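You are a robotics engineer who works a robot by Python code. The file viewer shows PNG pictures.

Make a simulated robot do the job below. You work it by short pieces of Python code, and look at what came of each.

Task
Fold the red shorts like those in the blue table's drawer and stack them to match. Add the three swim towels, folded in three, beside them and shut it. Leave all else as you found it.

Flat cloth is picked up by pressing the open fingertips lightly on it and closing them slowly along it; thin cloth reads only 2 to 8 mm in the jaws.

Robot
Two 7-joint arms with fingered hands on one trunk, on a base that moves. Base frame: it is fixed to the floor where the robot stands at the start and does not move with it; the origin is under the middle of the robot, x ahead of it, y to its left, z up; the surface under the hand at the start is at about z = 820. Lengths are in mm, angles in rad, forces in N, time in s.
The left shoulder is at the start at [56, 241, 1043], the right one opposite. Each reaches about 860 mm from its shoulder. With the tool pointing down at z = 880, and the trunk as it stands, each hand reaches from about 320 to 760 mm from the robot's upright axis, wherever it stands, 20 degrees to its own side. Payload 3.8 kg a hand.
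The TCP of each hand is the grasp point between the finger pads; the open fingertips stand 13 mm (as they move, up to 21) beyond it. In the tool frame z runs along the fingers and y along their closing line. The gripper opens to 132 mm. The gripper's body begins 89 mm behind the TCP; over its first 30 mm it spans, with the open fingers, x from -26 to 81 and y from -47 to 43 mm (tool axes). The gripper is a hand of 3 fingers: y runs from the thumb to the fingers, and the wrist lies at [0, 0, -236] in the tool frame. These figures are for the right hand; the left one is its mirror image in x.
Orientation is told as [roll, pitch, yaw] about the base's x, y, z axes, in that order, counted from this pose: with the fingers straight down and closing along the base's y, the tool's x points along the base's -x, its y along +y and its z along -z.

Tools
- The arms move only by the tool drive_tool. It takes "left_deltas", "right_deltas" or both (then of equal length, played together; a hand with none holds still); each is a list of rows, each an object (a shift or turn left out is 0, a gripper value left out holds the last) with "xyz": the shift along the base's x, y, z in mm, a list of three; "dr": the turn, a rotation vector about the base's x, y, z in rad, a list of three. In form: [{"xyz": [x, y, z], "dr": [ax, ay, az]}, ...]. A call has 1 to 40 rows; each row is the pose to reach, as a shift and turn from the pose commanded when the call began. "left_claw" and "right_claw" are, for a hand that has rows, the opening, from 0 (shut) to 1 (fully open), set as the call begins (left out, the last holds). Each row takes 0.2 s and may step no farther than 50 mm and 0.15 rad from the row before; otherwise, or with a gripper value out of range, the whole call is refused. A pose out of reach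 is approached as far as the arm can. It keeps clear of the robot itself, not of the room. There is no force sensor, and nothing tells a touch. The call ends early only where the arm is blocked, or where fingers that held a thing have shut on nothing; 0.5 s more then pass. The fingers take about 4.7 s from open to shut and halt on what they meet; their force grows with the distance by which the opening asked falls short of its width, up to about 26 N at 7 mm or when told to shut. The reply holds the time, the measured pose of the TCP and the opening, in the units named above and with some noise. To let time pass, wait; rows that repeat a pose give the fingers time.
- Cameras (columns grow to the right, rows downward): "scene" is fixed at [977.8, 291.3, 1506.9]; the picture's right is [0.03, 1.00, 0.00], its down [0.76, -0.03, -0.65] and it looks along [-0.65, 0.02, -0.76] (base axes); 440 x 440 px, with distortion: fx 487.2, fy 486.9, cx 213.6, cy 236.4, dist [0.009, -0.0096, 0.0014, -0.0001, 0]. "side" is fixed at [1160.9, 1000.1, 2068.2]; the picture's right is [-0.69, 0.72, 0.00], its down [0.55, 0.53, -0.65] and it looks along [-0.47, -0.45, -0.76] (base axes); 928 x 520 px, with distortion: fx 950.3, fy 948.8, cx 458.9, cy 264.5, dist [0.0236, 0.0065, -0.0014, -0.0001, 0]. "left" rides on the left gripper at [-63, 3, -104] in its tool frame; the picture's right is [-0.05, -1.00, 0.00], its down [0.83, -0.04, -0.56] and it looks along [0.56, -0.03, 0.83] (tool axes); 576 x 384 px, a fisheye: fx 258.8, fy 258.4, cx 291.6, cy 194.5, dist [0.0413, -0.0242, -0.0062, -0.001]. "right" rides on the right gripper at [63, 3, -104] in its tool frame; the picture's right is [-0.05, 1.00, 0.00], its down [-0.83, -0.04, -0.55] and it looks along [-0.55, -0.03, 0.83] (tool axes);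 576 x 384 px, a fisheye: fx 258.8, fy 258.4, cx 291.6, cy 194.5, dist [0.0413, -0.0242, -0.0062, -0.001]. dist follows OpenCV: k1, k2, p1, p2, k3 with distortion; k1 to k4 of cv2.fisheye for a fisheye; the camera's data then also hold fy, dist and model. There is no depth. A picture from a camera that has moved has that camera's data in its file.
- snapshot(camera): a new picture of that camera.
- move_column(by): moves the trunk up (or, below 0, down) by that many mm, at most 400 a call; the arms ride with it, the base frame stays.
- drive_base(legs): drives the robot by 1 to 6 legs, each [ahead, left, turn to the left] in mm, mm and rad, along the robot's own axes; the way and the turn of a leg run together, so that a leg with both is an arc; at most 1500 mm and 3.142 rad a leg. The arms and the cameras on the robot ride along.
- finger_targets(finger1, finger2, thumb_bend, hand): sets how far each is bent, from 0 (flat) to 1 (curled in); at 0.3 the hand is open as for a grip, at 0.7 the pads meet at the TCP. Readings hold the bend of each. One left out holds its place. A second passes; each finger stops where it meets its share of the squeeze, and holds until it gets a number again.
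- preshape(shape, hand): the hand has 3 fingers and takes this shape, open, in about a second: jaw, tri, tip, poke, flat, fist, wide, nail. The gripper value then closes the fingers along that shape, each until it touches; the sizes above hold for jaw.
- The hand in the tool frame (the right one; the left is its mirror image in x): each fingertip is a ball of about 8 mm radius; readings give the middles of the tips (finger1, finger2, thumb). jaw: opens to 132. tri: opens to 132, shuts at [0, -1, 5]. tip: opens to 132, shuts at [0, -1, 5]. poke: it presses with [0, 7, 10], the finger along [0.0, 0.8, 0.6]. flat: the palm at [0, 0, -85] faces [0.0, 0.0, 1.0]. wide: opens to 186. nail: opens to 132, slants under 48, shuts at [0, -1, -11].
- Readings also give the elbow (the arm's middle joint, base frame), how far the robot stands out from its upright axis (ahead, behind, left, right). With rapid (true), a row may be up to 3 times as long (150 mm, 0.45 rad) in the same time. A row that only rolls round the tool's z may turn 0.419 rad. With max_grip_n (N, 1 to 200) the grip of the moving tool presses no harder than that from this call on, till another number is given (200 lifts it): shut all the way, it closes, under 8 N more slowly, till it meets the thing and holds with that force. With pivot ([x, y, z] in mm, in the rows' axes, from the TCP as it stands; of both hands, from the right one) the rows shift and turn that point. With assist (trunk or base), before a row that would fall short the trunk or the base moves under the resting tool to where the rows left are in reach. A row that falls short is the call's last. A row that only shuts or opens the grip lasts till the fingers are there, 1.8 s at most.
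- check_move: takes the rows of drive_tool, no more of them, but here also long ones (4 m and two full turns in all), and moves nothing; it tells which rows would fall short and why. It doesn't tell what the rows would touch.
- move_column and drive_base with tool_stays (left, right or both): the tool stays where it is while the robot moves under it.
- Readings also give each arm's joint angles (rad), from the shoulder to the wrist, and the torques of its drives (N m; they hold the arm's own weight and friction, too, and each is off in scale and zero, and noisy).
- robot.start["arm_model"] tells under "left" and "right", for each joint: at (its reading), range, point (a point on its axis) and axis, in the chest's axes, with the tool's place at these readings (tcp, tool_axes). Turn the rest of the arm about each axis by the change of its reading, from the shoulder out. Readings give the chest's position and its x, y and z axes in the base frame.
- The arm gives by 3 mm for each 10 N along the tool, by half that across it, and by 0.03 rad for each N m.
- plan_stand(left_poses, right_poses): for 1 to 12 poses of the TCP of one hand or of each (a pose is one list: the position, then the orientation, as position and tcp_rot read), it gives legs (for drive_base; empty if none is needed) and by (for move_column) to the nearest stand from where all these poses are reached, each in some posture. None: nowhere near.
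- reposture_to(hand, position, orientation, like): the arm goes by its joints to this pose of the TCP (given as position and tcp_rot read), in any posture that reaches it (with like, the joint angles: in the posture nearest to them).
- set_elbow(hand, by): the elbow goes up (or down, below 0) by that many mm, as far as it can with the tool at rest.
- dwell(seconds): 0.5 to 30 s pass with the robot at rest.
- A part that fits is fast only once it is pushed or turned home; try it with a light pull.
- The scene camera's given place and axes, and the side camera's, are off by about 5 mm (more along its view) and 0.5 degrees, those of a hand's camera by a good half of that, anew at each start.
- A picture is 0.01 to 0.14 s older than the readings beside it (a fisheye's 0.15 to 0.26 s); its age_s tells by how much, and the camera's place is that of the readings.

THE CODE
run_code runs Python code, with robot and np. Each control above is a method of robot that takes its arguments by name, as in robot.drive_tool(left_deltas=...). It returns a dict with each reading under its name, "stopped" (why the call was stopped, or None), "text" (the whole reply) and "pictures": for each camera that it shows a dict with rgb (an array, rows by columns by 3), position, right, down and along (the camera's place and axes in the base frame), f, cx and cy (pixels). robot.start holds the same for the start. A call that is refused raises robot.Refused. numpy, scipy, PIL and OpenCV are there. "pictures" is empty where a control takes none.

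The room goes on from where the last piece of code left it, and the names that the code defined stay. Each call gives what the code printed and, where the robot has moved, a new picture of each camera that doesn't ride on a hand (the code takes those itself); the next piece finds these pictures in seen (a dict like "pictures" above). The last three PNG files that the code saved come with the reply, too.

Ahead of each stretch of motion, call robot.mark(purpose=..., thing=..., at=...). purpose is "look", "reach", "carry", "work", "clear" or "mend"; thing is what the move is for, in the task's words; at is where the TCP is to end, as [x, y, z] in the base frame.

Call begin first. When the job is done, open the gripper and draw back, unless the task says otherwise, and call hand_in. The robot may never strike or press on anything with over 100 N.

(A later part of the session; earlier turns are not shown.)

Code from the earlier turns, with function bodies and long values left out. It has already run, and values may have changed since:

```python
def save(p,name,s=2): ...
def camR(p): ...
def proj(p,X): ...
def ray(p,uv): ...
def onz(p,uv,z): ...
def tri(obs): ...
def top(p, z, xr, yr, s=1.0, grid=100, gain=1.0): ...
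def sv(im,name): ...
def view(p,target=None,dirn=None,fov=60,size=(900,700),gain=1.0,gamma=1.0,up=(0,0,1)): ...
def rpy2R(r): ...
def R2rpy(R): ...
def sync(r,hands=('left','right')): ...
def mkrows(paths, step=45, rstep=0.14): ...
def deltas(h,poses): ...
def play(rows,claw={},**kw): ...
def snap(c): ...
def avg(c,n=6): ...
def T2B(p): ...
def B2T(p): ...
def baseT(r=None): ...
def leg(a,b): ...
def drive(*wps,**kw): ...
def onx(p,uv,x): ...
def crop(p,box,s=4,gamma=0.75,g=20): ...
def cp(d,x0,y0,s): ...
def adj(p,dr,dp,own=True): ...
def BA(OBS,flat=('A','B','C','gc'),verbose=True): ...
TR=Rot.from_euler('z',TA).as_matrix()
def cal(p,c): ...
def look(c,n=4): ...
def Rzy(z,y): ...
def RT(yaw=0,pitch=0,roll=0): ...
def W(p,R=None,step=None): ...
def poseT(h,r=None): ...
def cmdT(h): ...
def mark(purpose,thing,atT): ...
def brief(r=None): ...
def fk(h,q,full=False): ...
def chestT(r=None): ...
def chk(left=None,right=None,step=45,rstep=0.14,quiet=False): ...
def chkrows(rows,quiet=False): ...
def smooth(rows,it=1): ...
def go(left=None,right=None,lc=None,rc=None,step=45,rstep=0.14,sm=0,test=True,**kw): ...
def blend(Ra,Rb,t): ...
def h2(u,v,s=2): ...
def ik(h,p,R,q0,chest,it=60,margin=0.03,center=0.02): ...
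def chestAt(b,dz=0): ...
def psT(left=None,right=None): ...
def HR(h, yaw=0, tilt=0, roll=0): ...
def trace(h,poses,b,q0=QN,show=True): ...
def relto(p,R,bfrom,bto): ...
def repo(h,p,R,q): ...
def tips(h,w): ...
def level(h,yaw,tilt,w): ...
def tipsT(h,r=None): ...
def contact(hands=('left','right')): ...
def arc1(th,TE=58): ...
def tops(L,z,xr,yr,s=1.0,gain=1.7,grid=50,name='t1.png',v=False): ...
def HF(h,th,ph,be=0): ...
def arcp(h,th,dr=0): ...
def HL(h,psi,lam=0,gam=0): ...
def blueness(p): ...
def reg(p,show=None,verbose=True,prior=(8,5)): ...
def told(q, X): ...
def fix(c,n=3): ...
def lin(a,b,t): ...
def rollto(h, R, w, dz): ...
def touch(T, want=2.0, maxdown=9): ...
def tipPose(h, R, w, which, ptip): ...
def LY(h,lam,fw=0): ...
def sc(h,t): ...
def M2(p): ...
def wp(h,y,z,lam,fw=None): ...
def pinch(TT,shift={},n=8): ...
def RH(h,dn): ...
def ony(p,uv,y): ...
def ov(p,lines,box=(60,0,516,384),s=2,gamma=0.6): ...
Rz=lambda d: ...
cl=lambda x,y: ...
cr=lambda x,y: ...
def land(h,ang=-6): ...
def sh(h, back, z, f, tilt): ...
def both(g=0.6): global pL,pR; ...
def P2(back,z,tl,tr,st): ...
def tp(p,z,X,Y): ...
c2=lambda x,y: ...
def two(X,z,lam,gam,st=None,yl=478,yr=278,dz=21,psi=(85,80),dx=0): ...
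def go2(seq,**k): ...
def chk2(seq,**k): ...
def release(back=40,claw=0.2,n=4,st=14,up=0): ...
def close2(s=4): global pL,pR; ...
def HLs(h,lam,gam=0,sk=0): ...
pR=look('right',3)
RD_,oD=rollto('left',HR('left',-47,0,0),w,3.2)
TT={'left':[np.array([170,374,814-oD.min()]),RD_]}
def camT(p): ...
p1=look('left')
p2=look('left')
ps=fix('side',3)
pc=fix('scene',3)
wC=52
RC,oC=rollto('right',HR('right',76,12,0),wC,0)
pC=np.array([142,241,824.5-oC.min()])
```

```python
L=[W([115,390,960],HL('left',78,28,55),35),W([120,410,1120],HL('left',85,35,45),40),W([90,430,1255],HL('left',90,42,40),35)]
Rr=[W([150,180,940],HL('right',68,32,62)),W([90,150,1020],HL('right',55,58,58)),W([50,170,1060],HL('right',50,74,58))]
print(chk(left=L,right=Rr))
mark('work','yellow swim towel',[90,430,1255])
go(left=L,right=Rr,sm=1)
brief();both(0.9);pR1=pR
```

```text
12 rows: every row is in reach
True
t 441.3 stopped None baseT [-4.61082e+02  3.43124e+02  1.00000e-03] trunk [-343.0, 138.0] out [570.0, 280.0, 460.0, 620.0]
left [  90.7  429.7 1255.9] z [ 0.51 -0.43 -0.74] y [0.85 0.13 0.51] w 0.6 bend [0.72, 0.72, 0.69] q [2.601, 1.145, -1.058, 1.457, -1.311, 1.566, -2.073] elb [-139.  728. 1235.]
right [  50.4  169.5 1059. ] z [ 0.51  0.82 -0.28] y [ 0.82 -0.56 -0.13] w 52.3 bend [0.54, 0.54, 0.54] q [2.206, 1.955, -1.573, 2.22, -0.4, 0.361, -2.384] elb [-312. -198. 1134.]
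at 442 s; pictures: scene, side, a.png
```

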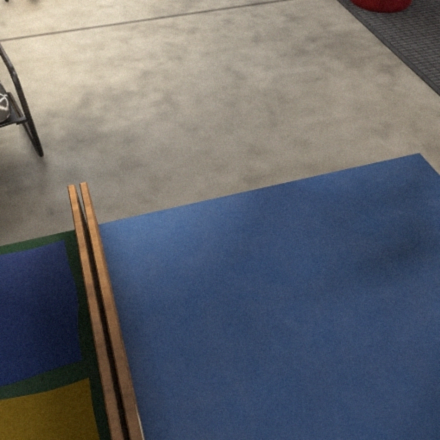

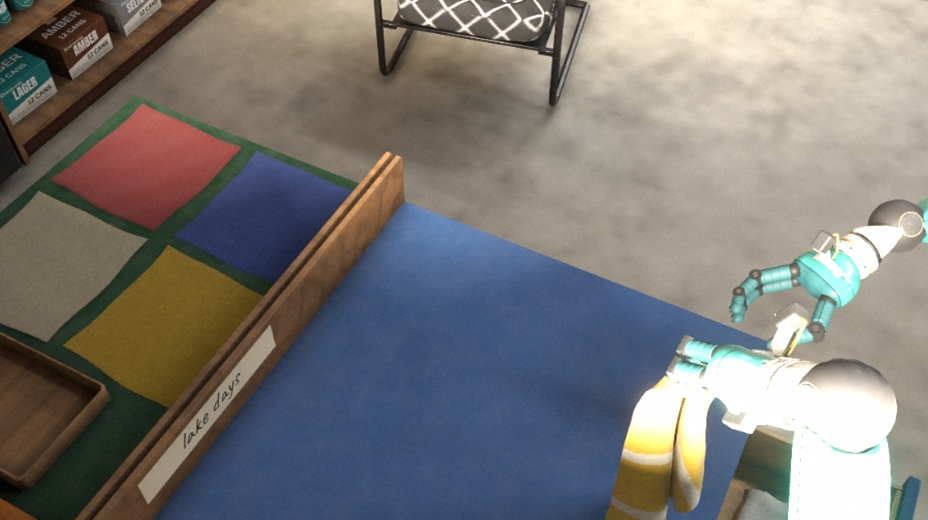

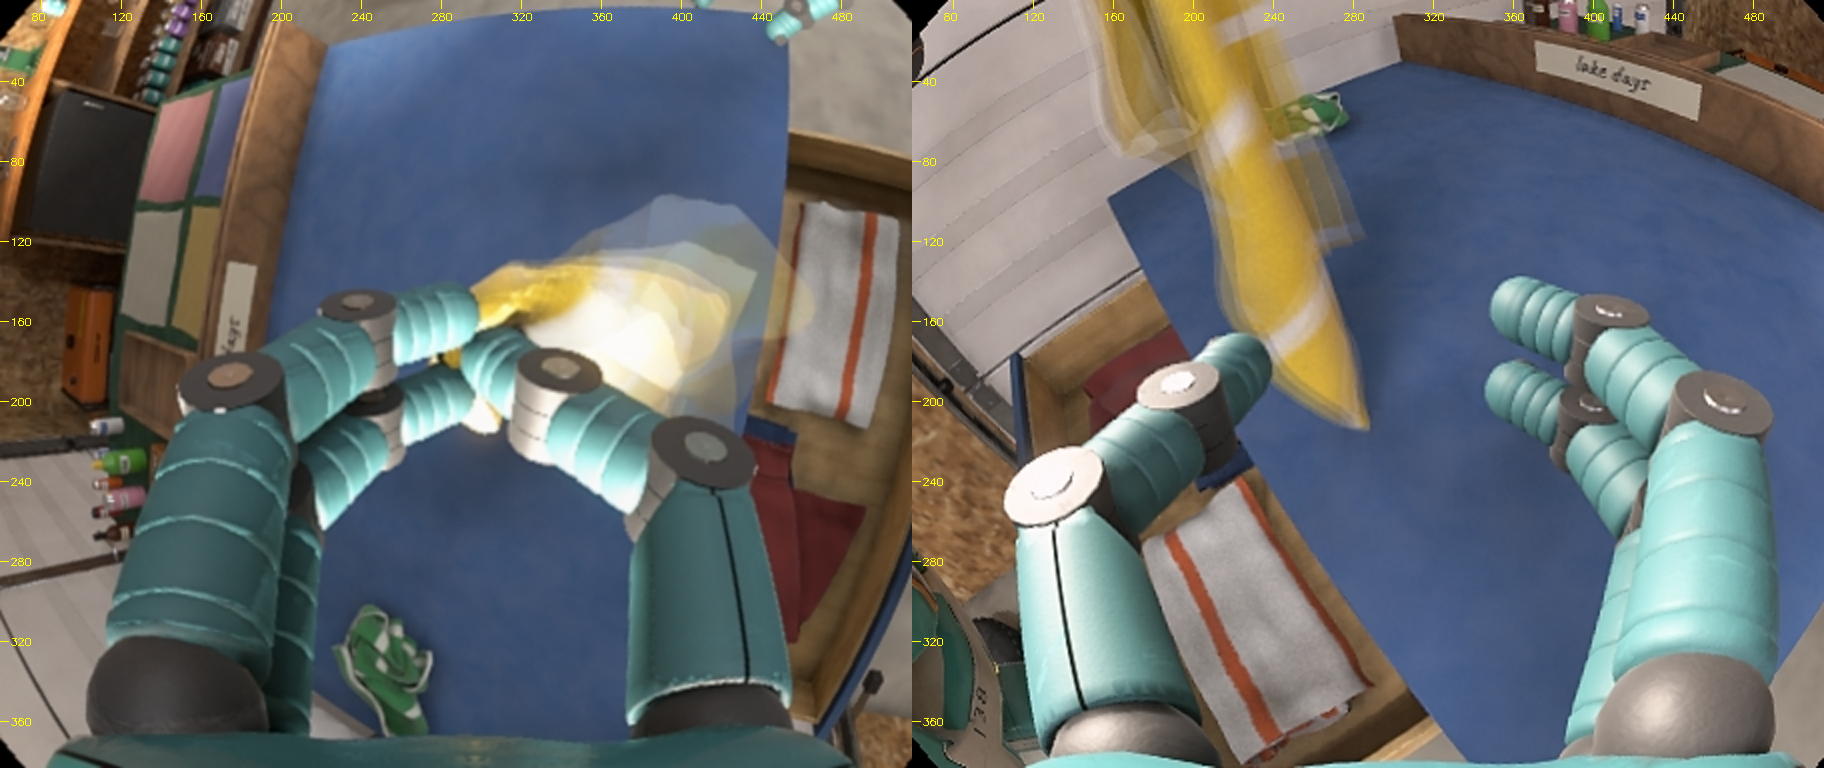

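```python
import time
time.sleep(1.5)
pR=look('right',1);pL=look('left',1);ps=fix('side',1)
sv(np.hstack([crop(pL,(230,40,480,290),3,1.3,40),crop(pR,(100,0,350,250),3,0.9,40)]),'a.png')
sv(crop(ps,(580,330,770,520),5,1.2,20),'b.png')
```

```text
at 447 s; pictures: a.png, b.png
```

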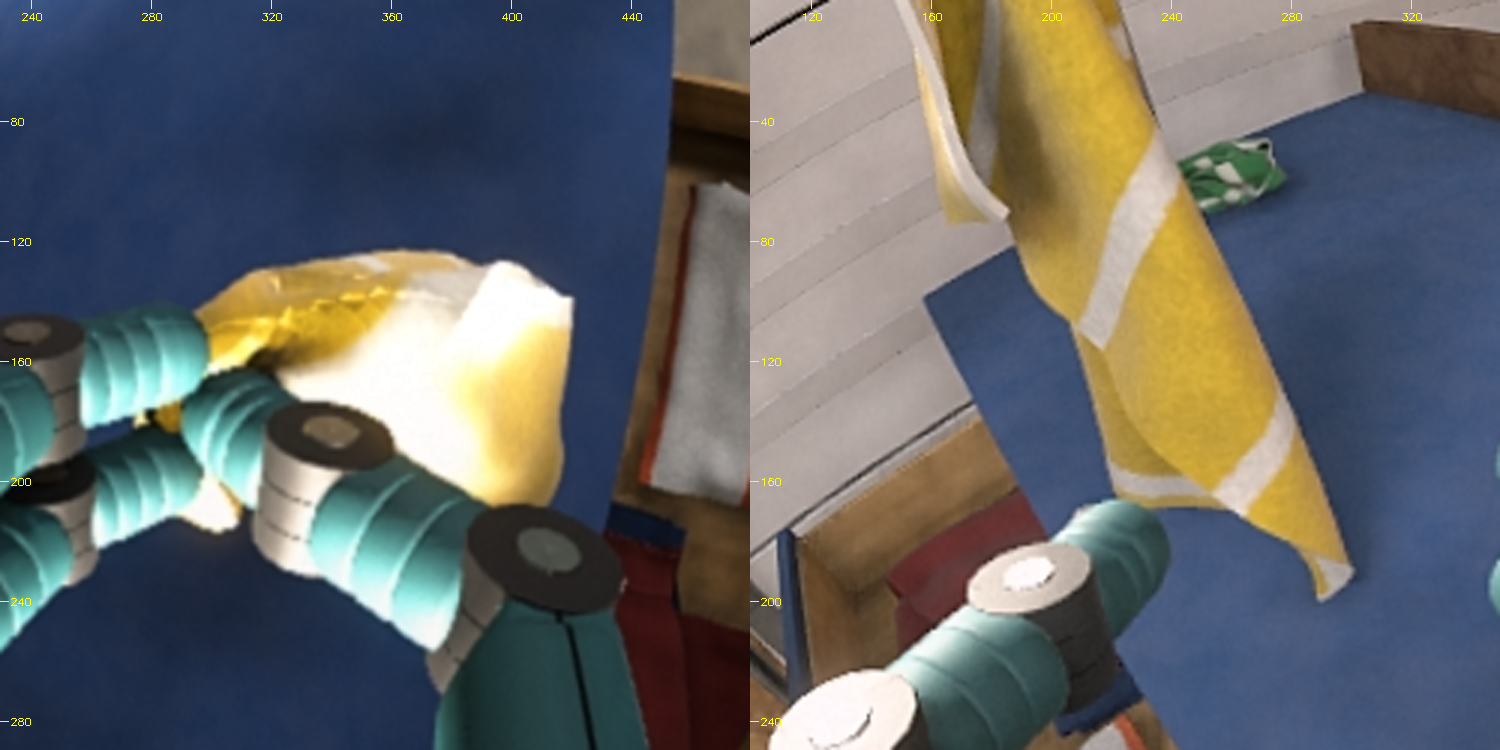

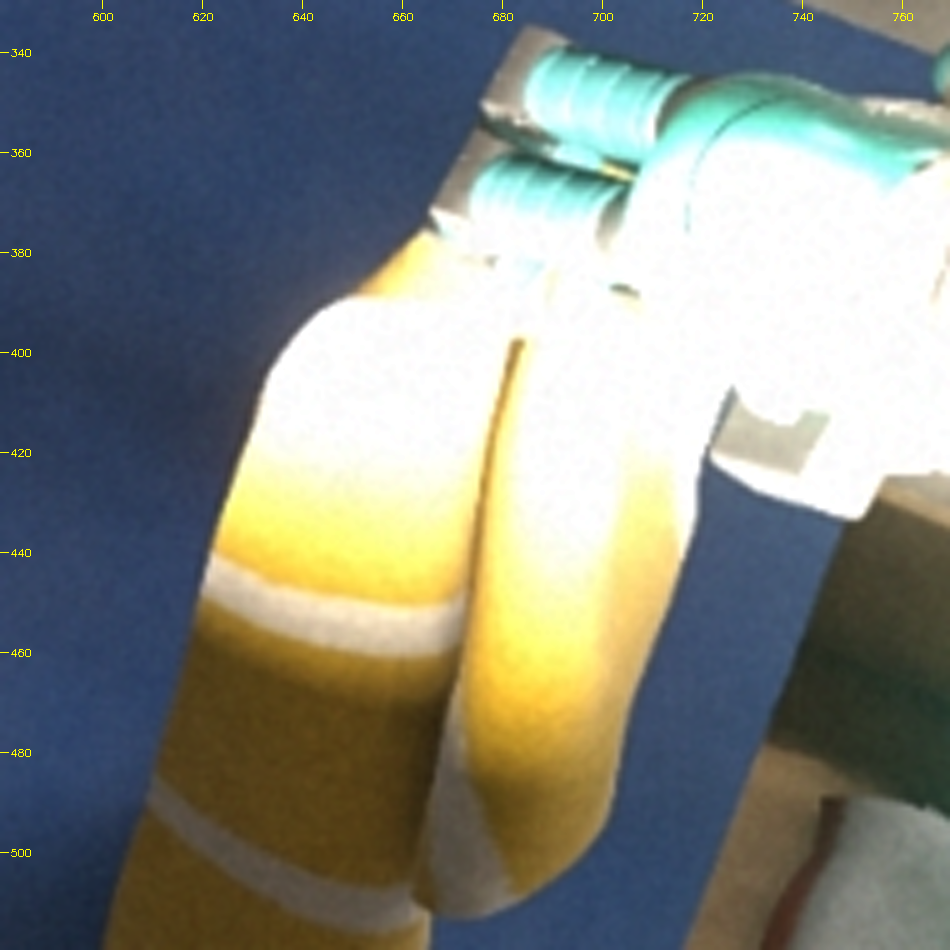

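```python
pR1=pR;uv1=(185.5,71)
d=ray(pR,[uv1])[0];o=np.array(pR['position'])
for s_ in (250,280,310,340,370,400):
    q=o+d*s_;print(s_,q.round(),np.linalg.norm(q-[97,437,1255]).round(),proj(ps,[q]).round(),proj(pL,[q]).round())
print(o,d)
for uv in ((165,73),(152,5),(292,199)):
    d2=ray(pR,[uv])[0];print(uv,[(o+d2*s_).round() for s_ in (310,350,450)])
```

```text
250 [  52.  333. 1079.] 209.0 [[719. 406.]] [[416. 103.]]
280 [  56.  362. 1072.] 202.0 [[707. 426.]] [[409. 130.]]
310 [  60.  391. 1064.] 200.0 [[695. 446.]] [[402. 155.]]
340 [  64.  419. 1056.] 202.0 [[682. 467.]] [[394. 179.]]
370 [  68.  448. 1048.] 209.0 [[669. 488.]] [[387. 202.]]
400 [  72.  477. 1041.] 219.0 [[657. 510.]] [[379. 223.]]
[  17.97094773   94.25509246 1144.21565779] [ 0.13520046  0.95636313 -0.25901815]
(165, 73) [array([  39.,  395., 1072.]), array([  41.,  434., 1063.]), array([  48.,  531., 1039.])]
(152, 5) [array([  55.,  402., 1150.]), array([  60.,  442., 1150.]), array([  71.,  541., 1152.])]
(292, 199) [array([ 94., 280., 908.]), array([104., 304., 878.]), array([129., 364., 802.])]
at 447 s; pictures: none, as the robot has not moved
```

```python
RG=HL('right',70,68,72);print(RG.round(2))
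pG=np.array([47,388,1092.])
Rr=[W(pG-RG[:,2]*150+[0,0,-20],blend(cmdT('right')[1],RG,0.6) if False else RG,35),W(pG-RG[:,2]*85,RG,22)]
print(chk(right=Rr+[W(pG,RG)]))
```

```text
[[ 0.15  0.95  0.29]
 [ 0.35 -0.32  0.88]
 [ 0.93 -0.03 -0.37]]
9 rows: every row is in reach
True
at 449 s; pictures: scene, side
```

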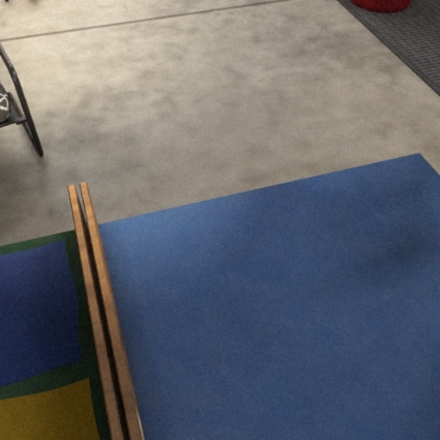

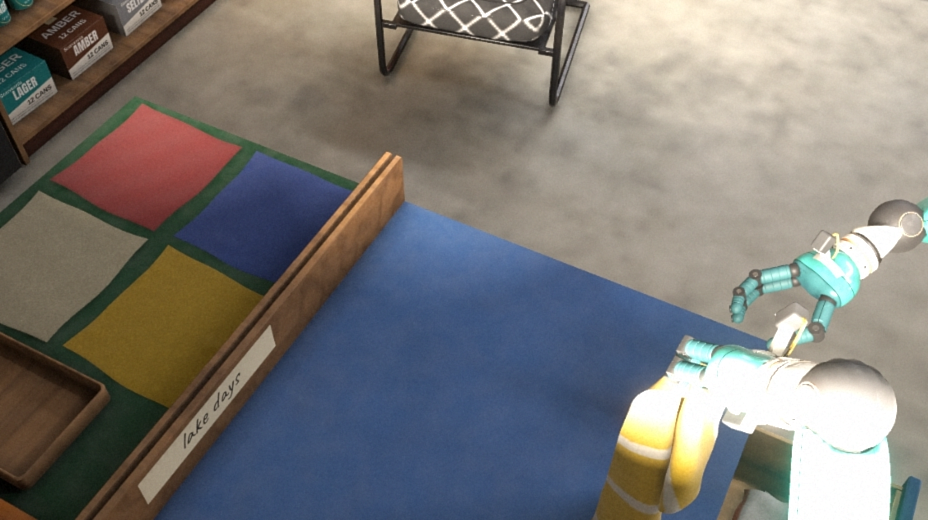

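```python
pR1=look('right',1);pL1=look('left',1)
mark('reach','yellow swim towel',pG)
go(right=[W(pG-RG[:,2]*90+[0,0,-8],RG,30)],rc=0.33)
pR=look('right',1);pL=look('left',1);ps=fix('side',1)
brief()
sv(np.hstack([crop(pR1,(100,0,350,250),3,0.9,20),crop(pR,(170,40,420,290),3,0.9,20)]),'a.png')
sv(np.hstack([crop(pL1,(330,90,460,220),6,1.5,20),crop(pL,(330,90,460,220),6,1.5,20)]),'b.png')
```

```text
t 450.9 stopped None baseT [-4.61082e+02  3.43124e+02  1.00000e-03] trunk [-343.0, 138.0] out [570.0, 280.0, 460.0, 560.0]
left [  90.9  429.9 1255.8] z [ 0.51 -0.43 -0.74] y [0.85 0.13 0.51] w 0.6 bend [0.72, 0.72, 0.69] q [2.595, 1.148, -1.058, 1.463, -1.311, 1.562, -2.073] elb [-140.  729. 1235.]
right [  21.8  307.8 1117. ] z [ 0.29  0.88 -0.37] y [ 0.95 -0.32 -0.03] w 42.1 bend [0.57, 0.57, 0.57] q [2.431, 1.585, -1.494, 2.142, -0.761, 0.482, -1.918] elb [-210. -149. 1173.]
at 451 s; pictures: scene, side, a.png, b.png
```

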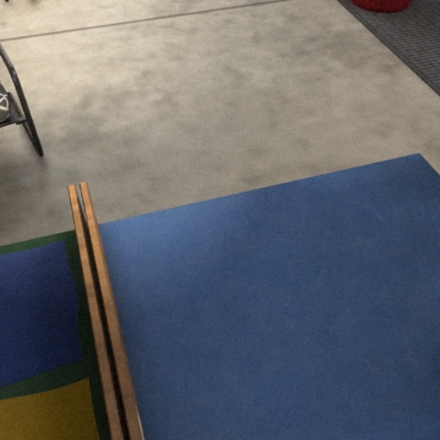

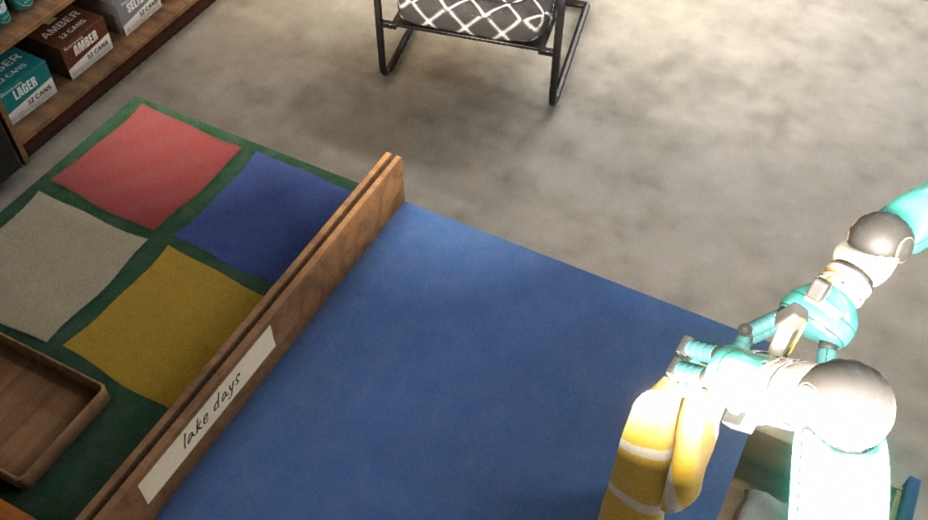

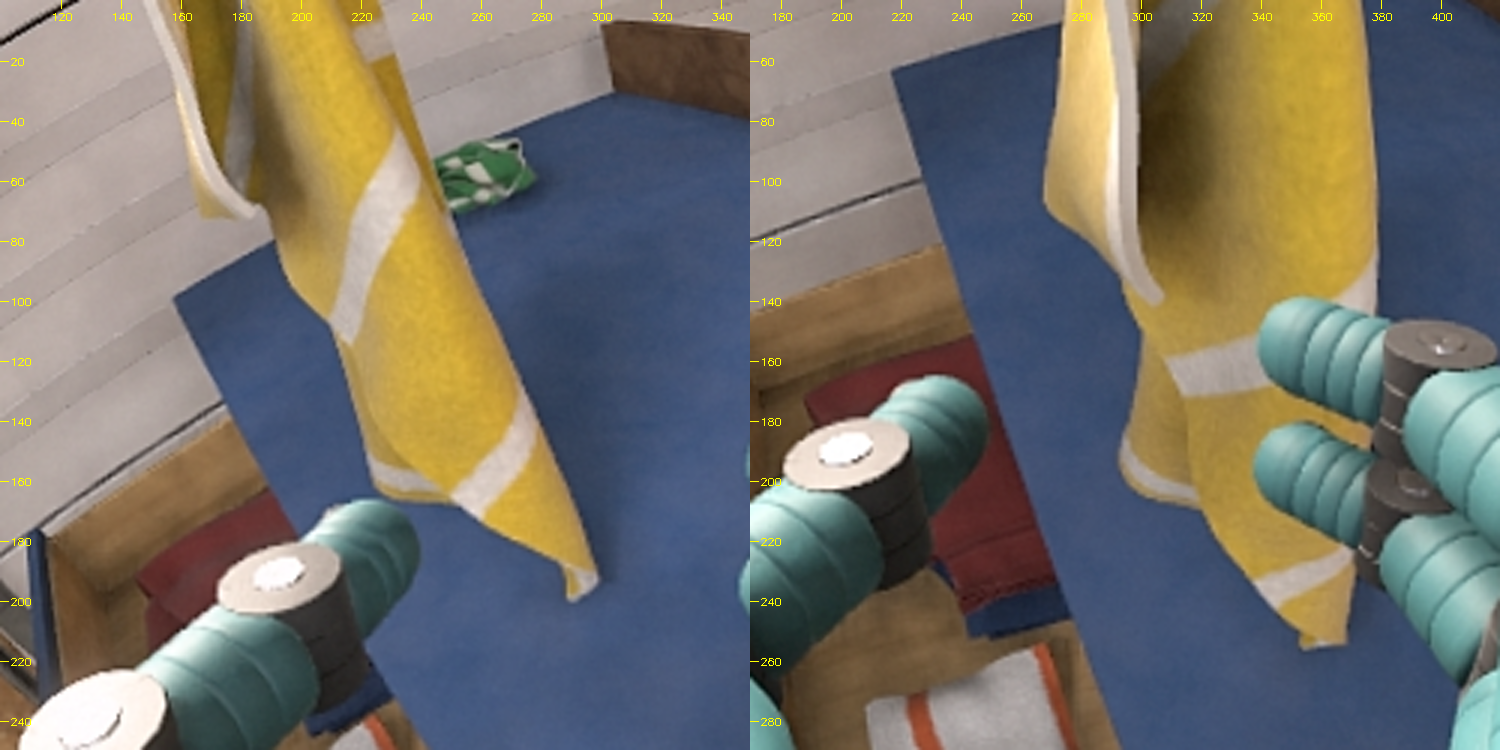

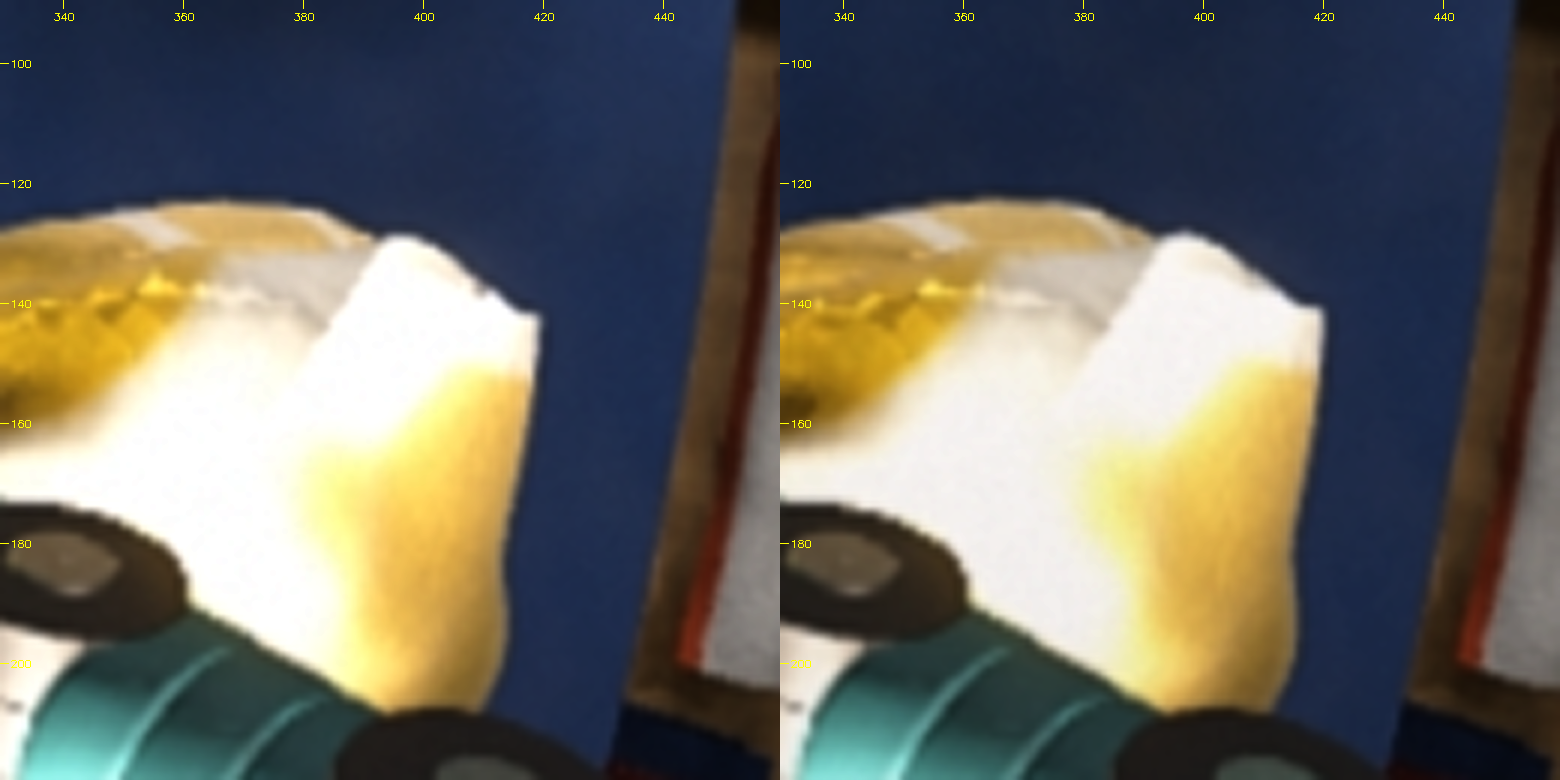

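```python
c_,e_=tri([(pR1,(186,71)),(pR,(306,140))]);print(c_,e_)
# edge points: intersect rays of view 2 with the surface of rays along the edge in view 1
e1=[(186,71),(178,66),(172,58),(168,47),(163,32),(157,14),(151,1)]
e2=np.array([(306,140),(300,130),(297,118),(296,100),(296,80),(295,60),(293,40),(290,15)],float)
E=np.vstack([np.linspace(a,b,15) for a,b in zip(e2[:-1],e2[1:])])
for u in e1:
    best=min(((tri([(pR1,u),(pR,tuple(v))]),v) for v in E),key=lambda t:t[0][1][0])
    print(u,best[0][0].round(),np.round(best[0][1],1),best[1].round())
print(tri([(pR1,(167,71)),(pR,(268,107))]))
```

```text
[  58.12894398  382.74520759 1065.39647042] [1.1670141470111035, 1.1670141470111155]
(186, 71) [  66.  429. 1053.] [0.1 0.1] [297. 117.]
(178, 66) [  54.  388. 1074.] [0. 0.] [300. 129.]
(172, 58) [  51.  379. 1087.] [0. 0.] [298. 124.]
(168, 47) [  52.  385. 1099.] [0. 0.] [296. 106.]
(163, 32) [  53.  387. 1117.] [0.1 0.1] [296.  84.]
(157, 14) [  55.  388. 1138.] [0. 0.] [295.  56.]
(151, 1) [  53.  384. 1154.] [0. 0.] [292.  35.]
(array([  44.25473313,  448.15157548, 1060.01806276]), [1.4271893036446908, 1.4271893036446737])
at 451 s; pictures: none, as the robot has not moved
```

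```python
pG=np.array([49,399,1089.])
mark('reach','yellow swim towel',pG)
go(right=[W(pG-RG[:,2]*35+[4,0,-8],RG,25),W(pG,RG,14)],sm=1)
p1=look('right',1)
play({'right':[W(pG,RG)]},{'right':0})
brief();pR=look('right',1)
sv(np.hstack([crop(p1,(170,40,420,290),3,0.9,20),crop(pR,(170,40,420,290),3,0.9,20)]),'a.png')
```

```text
t 456.0 stopped None baseT [-4.61082e+02  3.43124e+02  1.00000e-03] trunk [-343.0, 138.0] out [570.0, 280.0, 460.0, 490.0]
left [  91.   430.2 1255.7] z [ 0.51 -0.43 -0.74] y [0.85 0.13 0.51] w 0.6 bend [0.72, 0.72, 0.69] q [2.597, 1.147, -1.058, 1.461, -1.311, 1.564, -2.073] elb [-140.  729. 1235.]
right [  49.8  398.2 1088.6] z [ 0.29  0.88 -0.37] y [ 0.95 -0.32 -0.03] w 0.0 bend [0.71, 0.7, 0.7] q [2.548, 1.279, -1.705, 2.049, -0.972, 0.251, -1.695] elb [-147.  -79. 1203.]
at 456 s; pictures: scene, side, a.png
```

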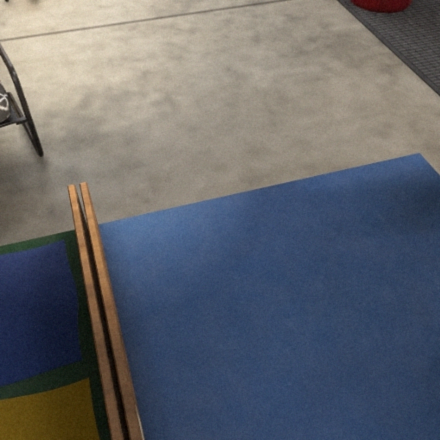

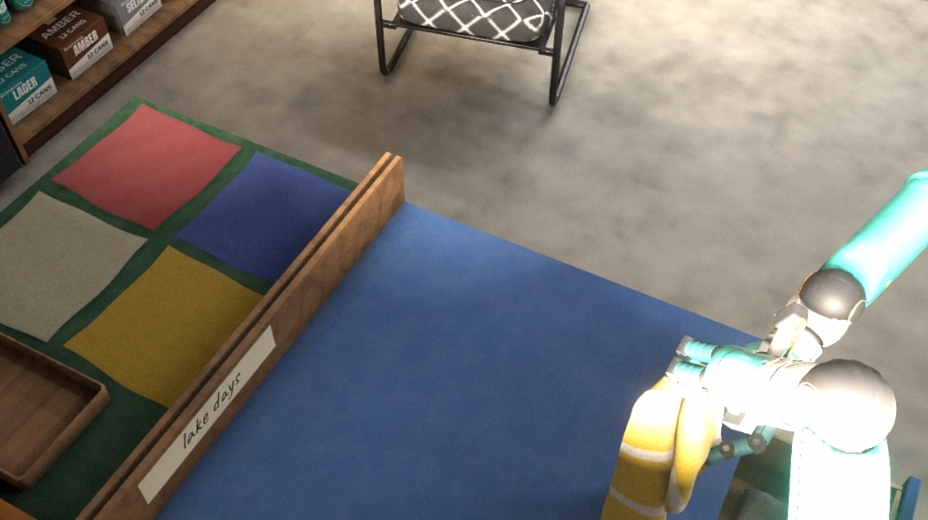

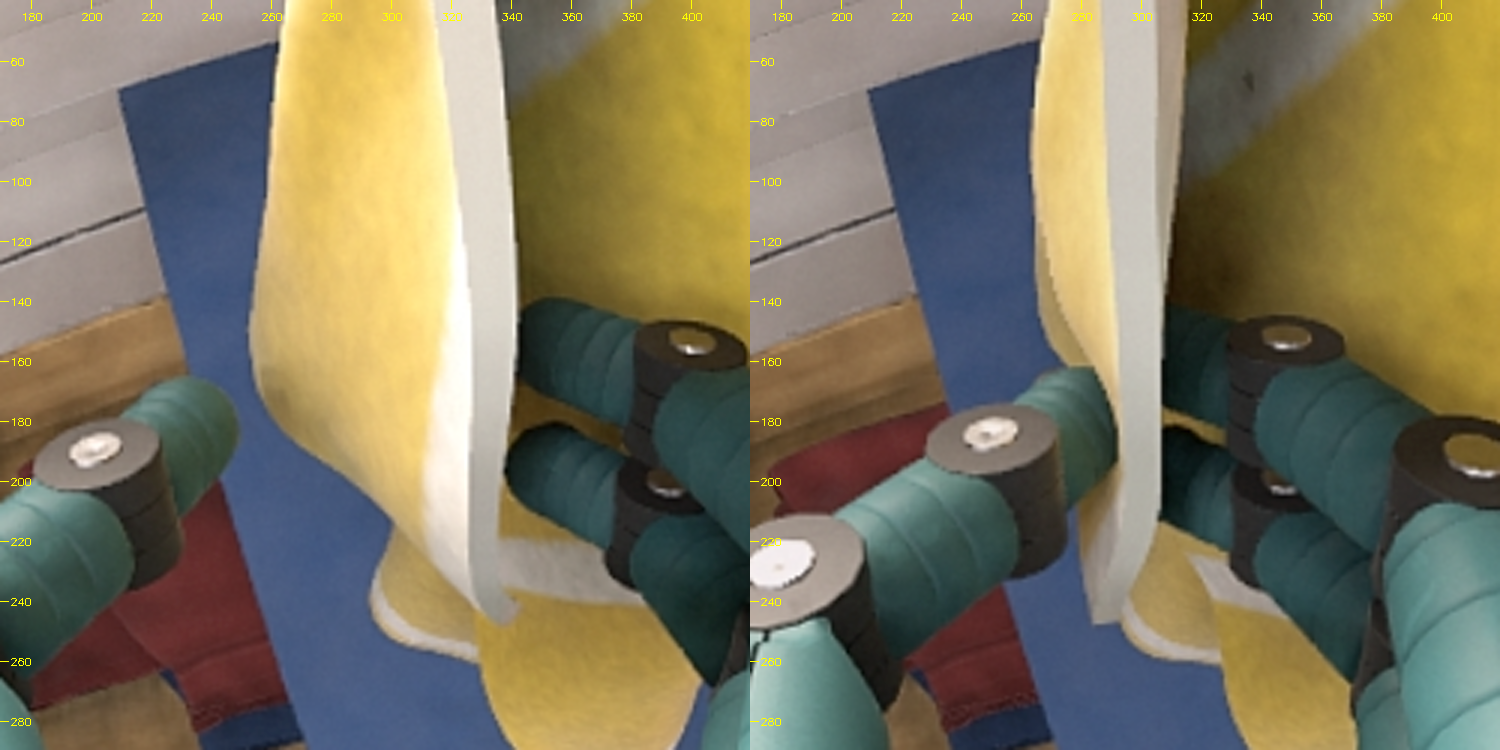

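```python
L=[W([80,445,1260],HL('left',88,42,40),25),W([62,465,1266],HL('left',86,42,40),25),W([45,478,1270],HL('left',85,42,40),25)]
Rr=[W([50,345,1120],HL('right',73,62,64),25),W([47,300,1195],HL('right',77,52,52),28),W([45,288,1285],HL('right',80,42,40),28)]
print(chk(left=L,right=Rr))
mark('work','yellow swim towel',[45,288,1285])
go(left=L,right=Rr,sm=1)
brief();pL=look('left',1);pR=look('right',1)
sv(np.hstack([crop(pL,(60,0,516,384),2,1,40),crop(pR,(60,0,516,384),2,1,40)]),'a.png')
```

```text
11 rows: every row is in reach
True
t 460.6 stopped None baseT [-4.61082e+02  3.43124e+02  1.00000e-03] trunk [-343.0, 138.0] out [530.0, 280.0, 500.0, 440.0]
left [  46.   478.  1270.2] z [ 0.52 -0.43 -0.74] y [0.86 0.2  0.48] w 0.6 bend [0.72, 0.72, 0.69] q [2.62, 1.297, -1.009, 1.567, -1.225, 1.632, -1.981] elb [-169.  768. 1232.]
right [  45.7  287.3 1284.1] z [ 0.52  0.43 -0.74] y [ 0.86 -0.28  0.43] w 0.0 bend [0.71, 0.7, 0.7] q [2.737, 1.108, -1.114, 1.48, -1.25, 1.588, -1.789] elb [-154.  -26. 1265.]
at 461 s; pictures: scene, side, a.png
```

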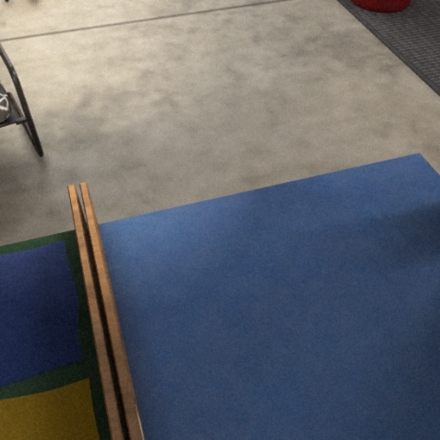

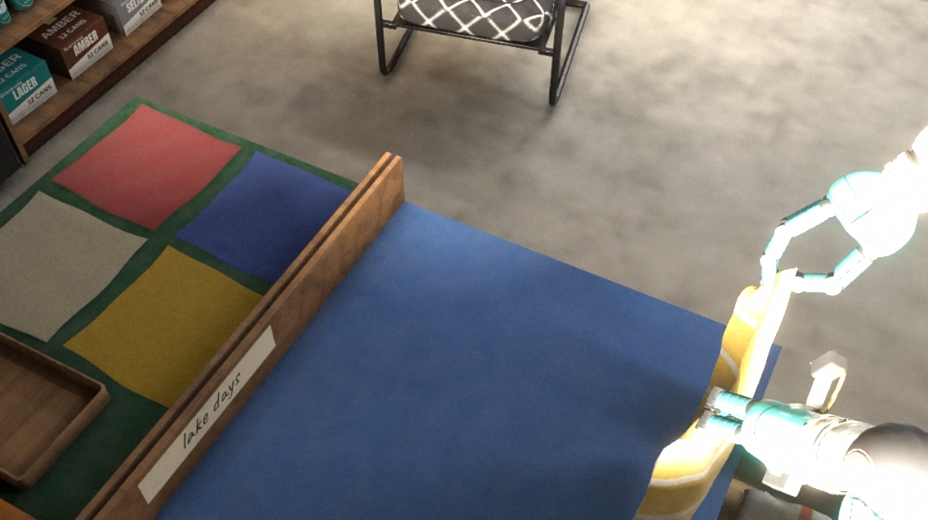

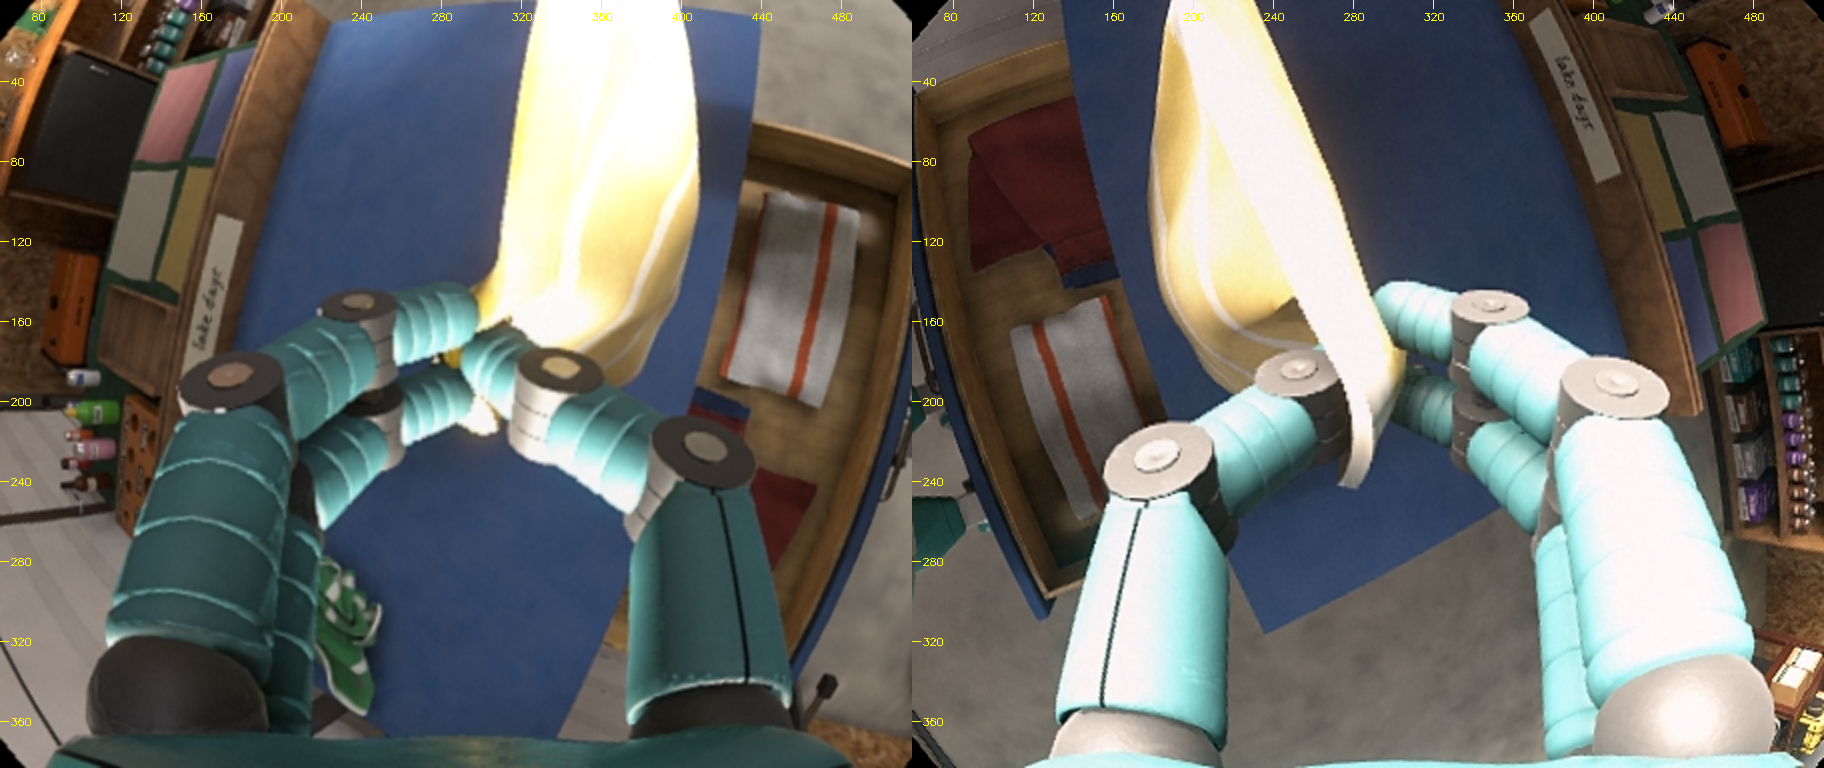

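```python
kw=dict(yl=478,yr=280,dz=7,dx=7)
seq=[two(-12,1255,40,42,25,**kw),two(-15,1165,36,45,30,**kw),two(70,1140,36,42,30,**kw),two(200,1040,38,35,32,**kw),two(325,995,42,26,28,**kw)]
print(chk2(seq))
mark('work','yellow swim towel',[325,478,995])
go2(seq,sm=1)
brief();both(0.9)
```

```text
21 rows: every row is in reach
True
t 468.9 stopped None baseT [-4.61082e+02  3.43124e+02  1.00000e-03] trunk [-343.0, 138.0] out [810.0, 280.0, 420.0, 370.0]
left [325.8 478.2 995.6] z [ 0.6  -0.3  -0.74] y [0.8  0.18 0.57] w 0.6 bend [0.72, 0.71, 0.69] q [2.133, 0.958, -1.25, 1.103, -1.606, 1.042, -2.393] elb [ -67.  699. 1111.]
right [ 332.7  279.2 1001.2] z [ 0.6   0.3  -0.74] y [ 0.8  -0.26  0.54] w 0.0 bend [0.71, 0.71, 0.7] q [2.19, 0.782, -1.264, 0.977, -1.653, 1.059, -2.239] elb [ -51.   44. 1116.]
at 469 s; pictures: scene, side, a.png
```

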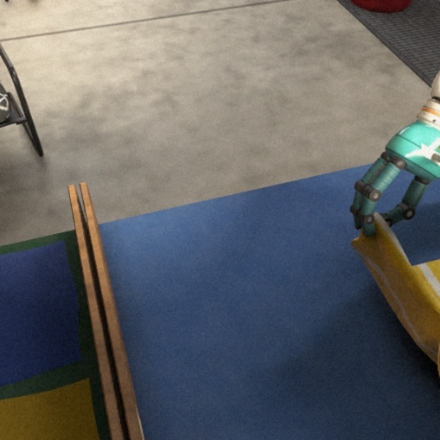

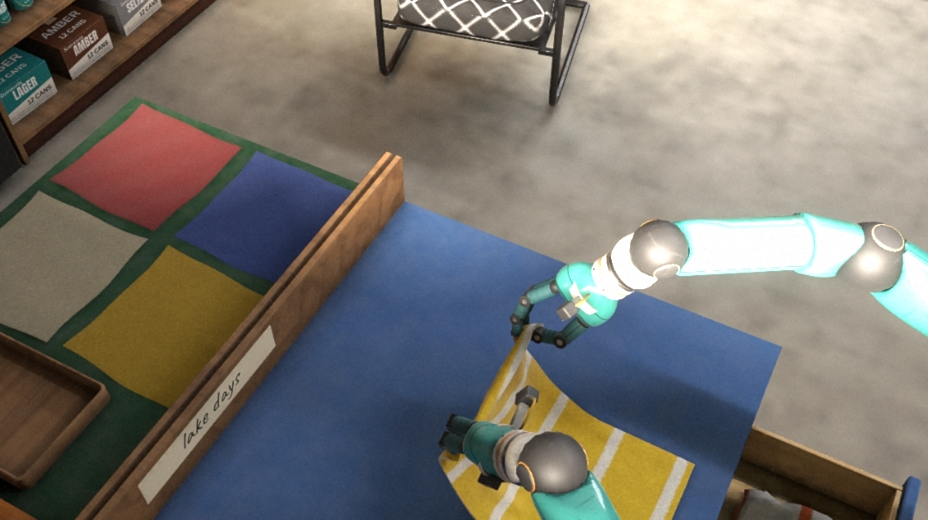

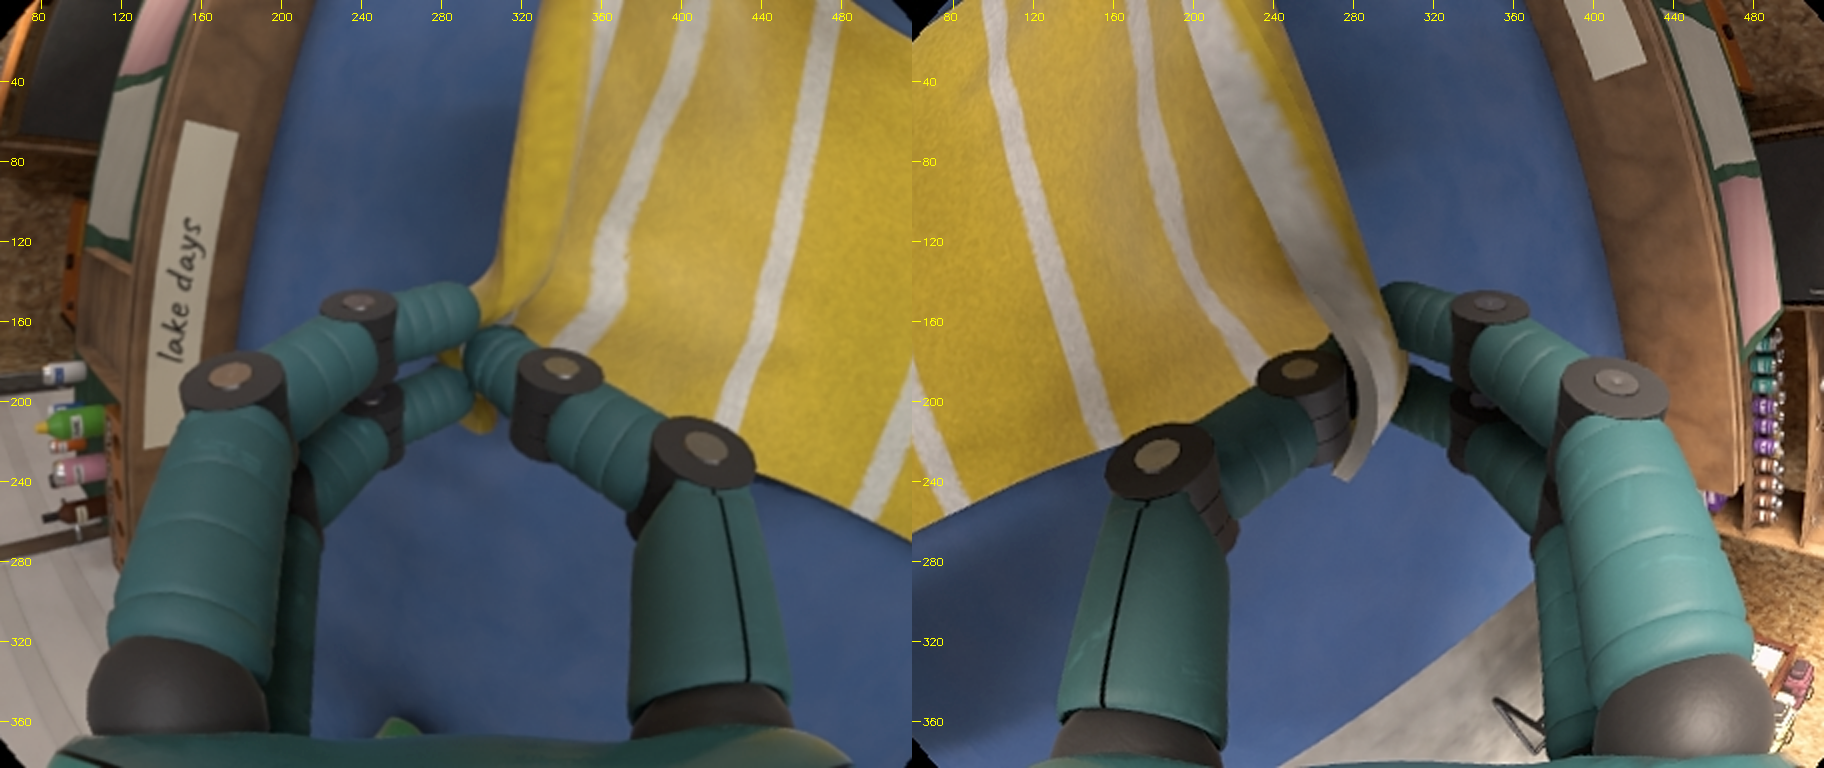

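```python
ps=fix('side',3)
tops([pL],816,(0,400),(200,560),2.2,gain=1.1,name='t1.png');tops([pR],826,(0,400),(200,560),2.2,gain=1.1,name='t2.png');tops([ps],823,(0,400),(200,560),2.2,gain=1.1,name='t3.png')
```

```text
at 469 s; pictures: t1.png, t2.png, t3.png
```

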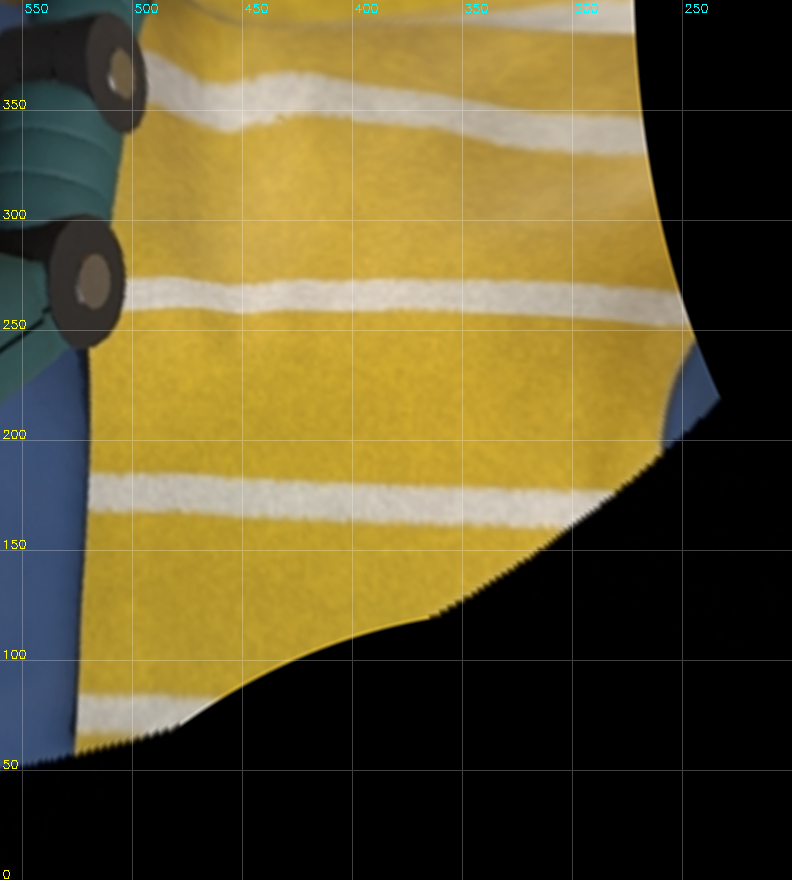

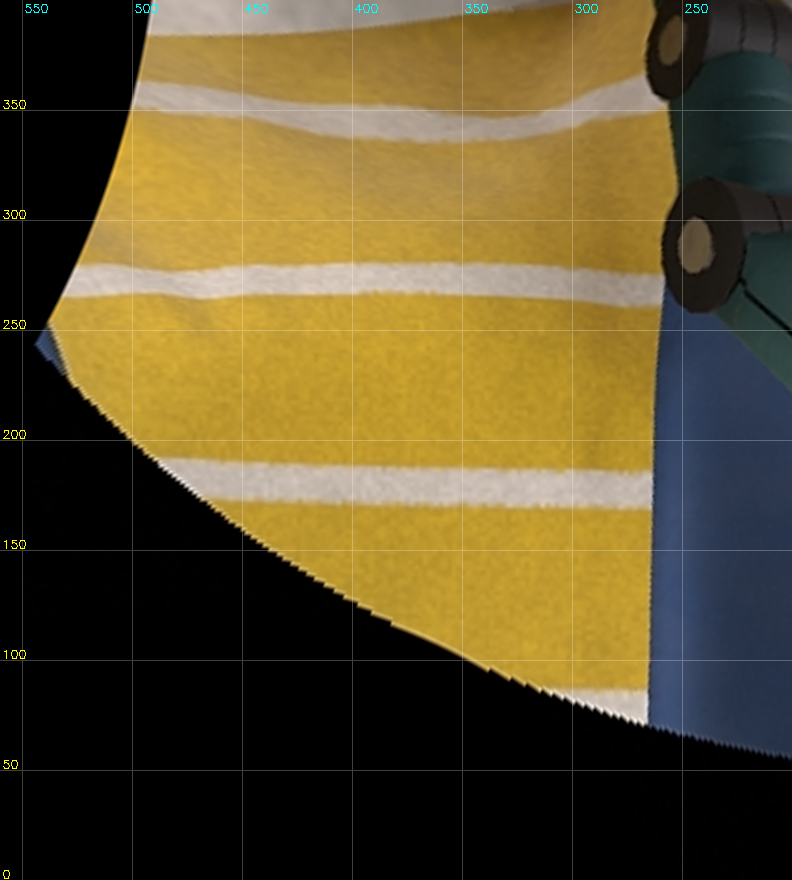

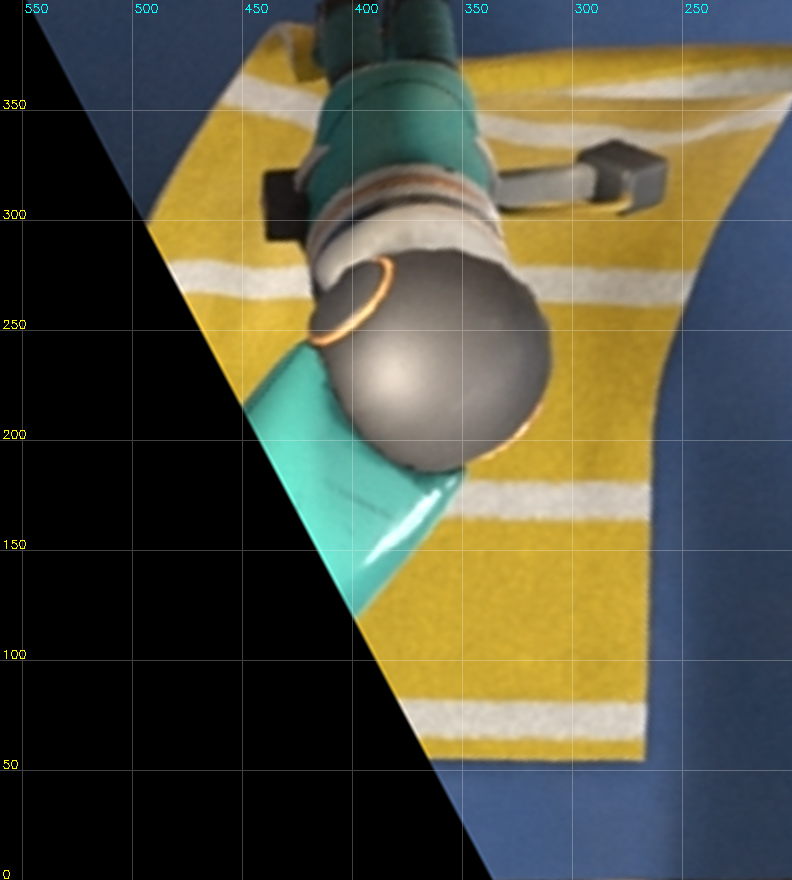

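```python
seq=[two(305,940,40,26,25,yl=489,yr=286,dz=8,dx=10),two(255,885,38,24,25,yl=497,yr=290,dz=9,dx=12),two(208,850,36,22,16,yl=499,yr=291,dz=9,dx=13)]
mark('work','yellow swim towel',[208,499,850])
go2(seq,sm=1)
brief();both(0.9)
tops([pL],820,(100,400),(380,560),3,gain=1.1,name='t1.png');tops([pR],830,(100,400),(220,400),3,gain=1.1,name='t2.png')
```

```text
t 471.7 stopped None baseT [-4.61082e+02  3.43124e+02  1.00000e-03] trunk [-343.0, 138.0] out [700.0, 280.0, 510.0, 420.0]
left [207.6 497.4 850.4] z [ 0.55 -0.23 -0.81] y [0.84 0.15 0.52] w 0.6 bend [0.72, 0.71, 0.69] q [1.934, 1.213, -1.384, 1.761, -1.908, 0.941, -1.915] elb [-110.  781. 1076.]
right [220.6 292.1 857.8] z [ 0.54  0.22 -0.81] y [ 0.84 -0.23  0.5 ] w 0.0 bend [0.71, 0.71, 0.7] q [2.035, 0.939, -1.417, 1.614, -1.955, 1.028, -1.689] elb [ -63.  -15. 1077.]
at 472 s; pictures: scene, side, a.png, t1.png, t2.png
```

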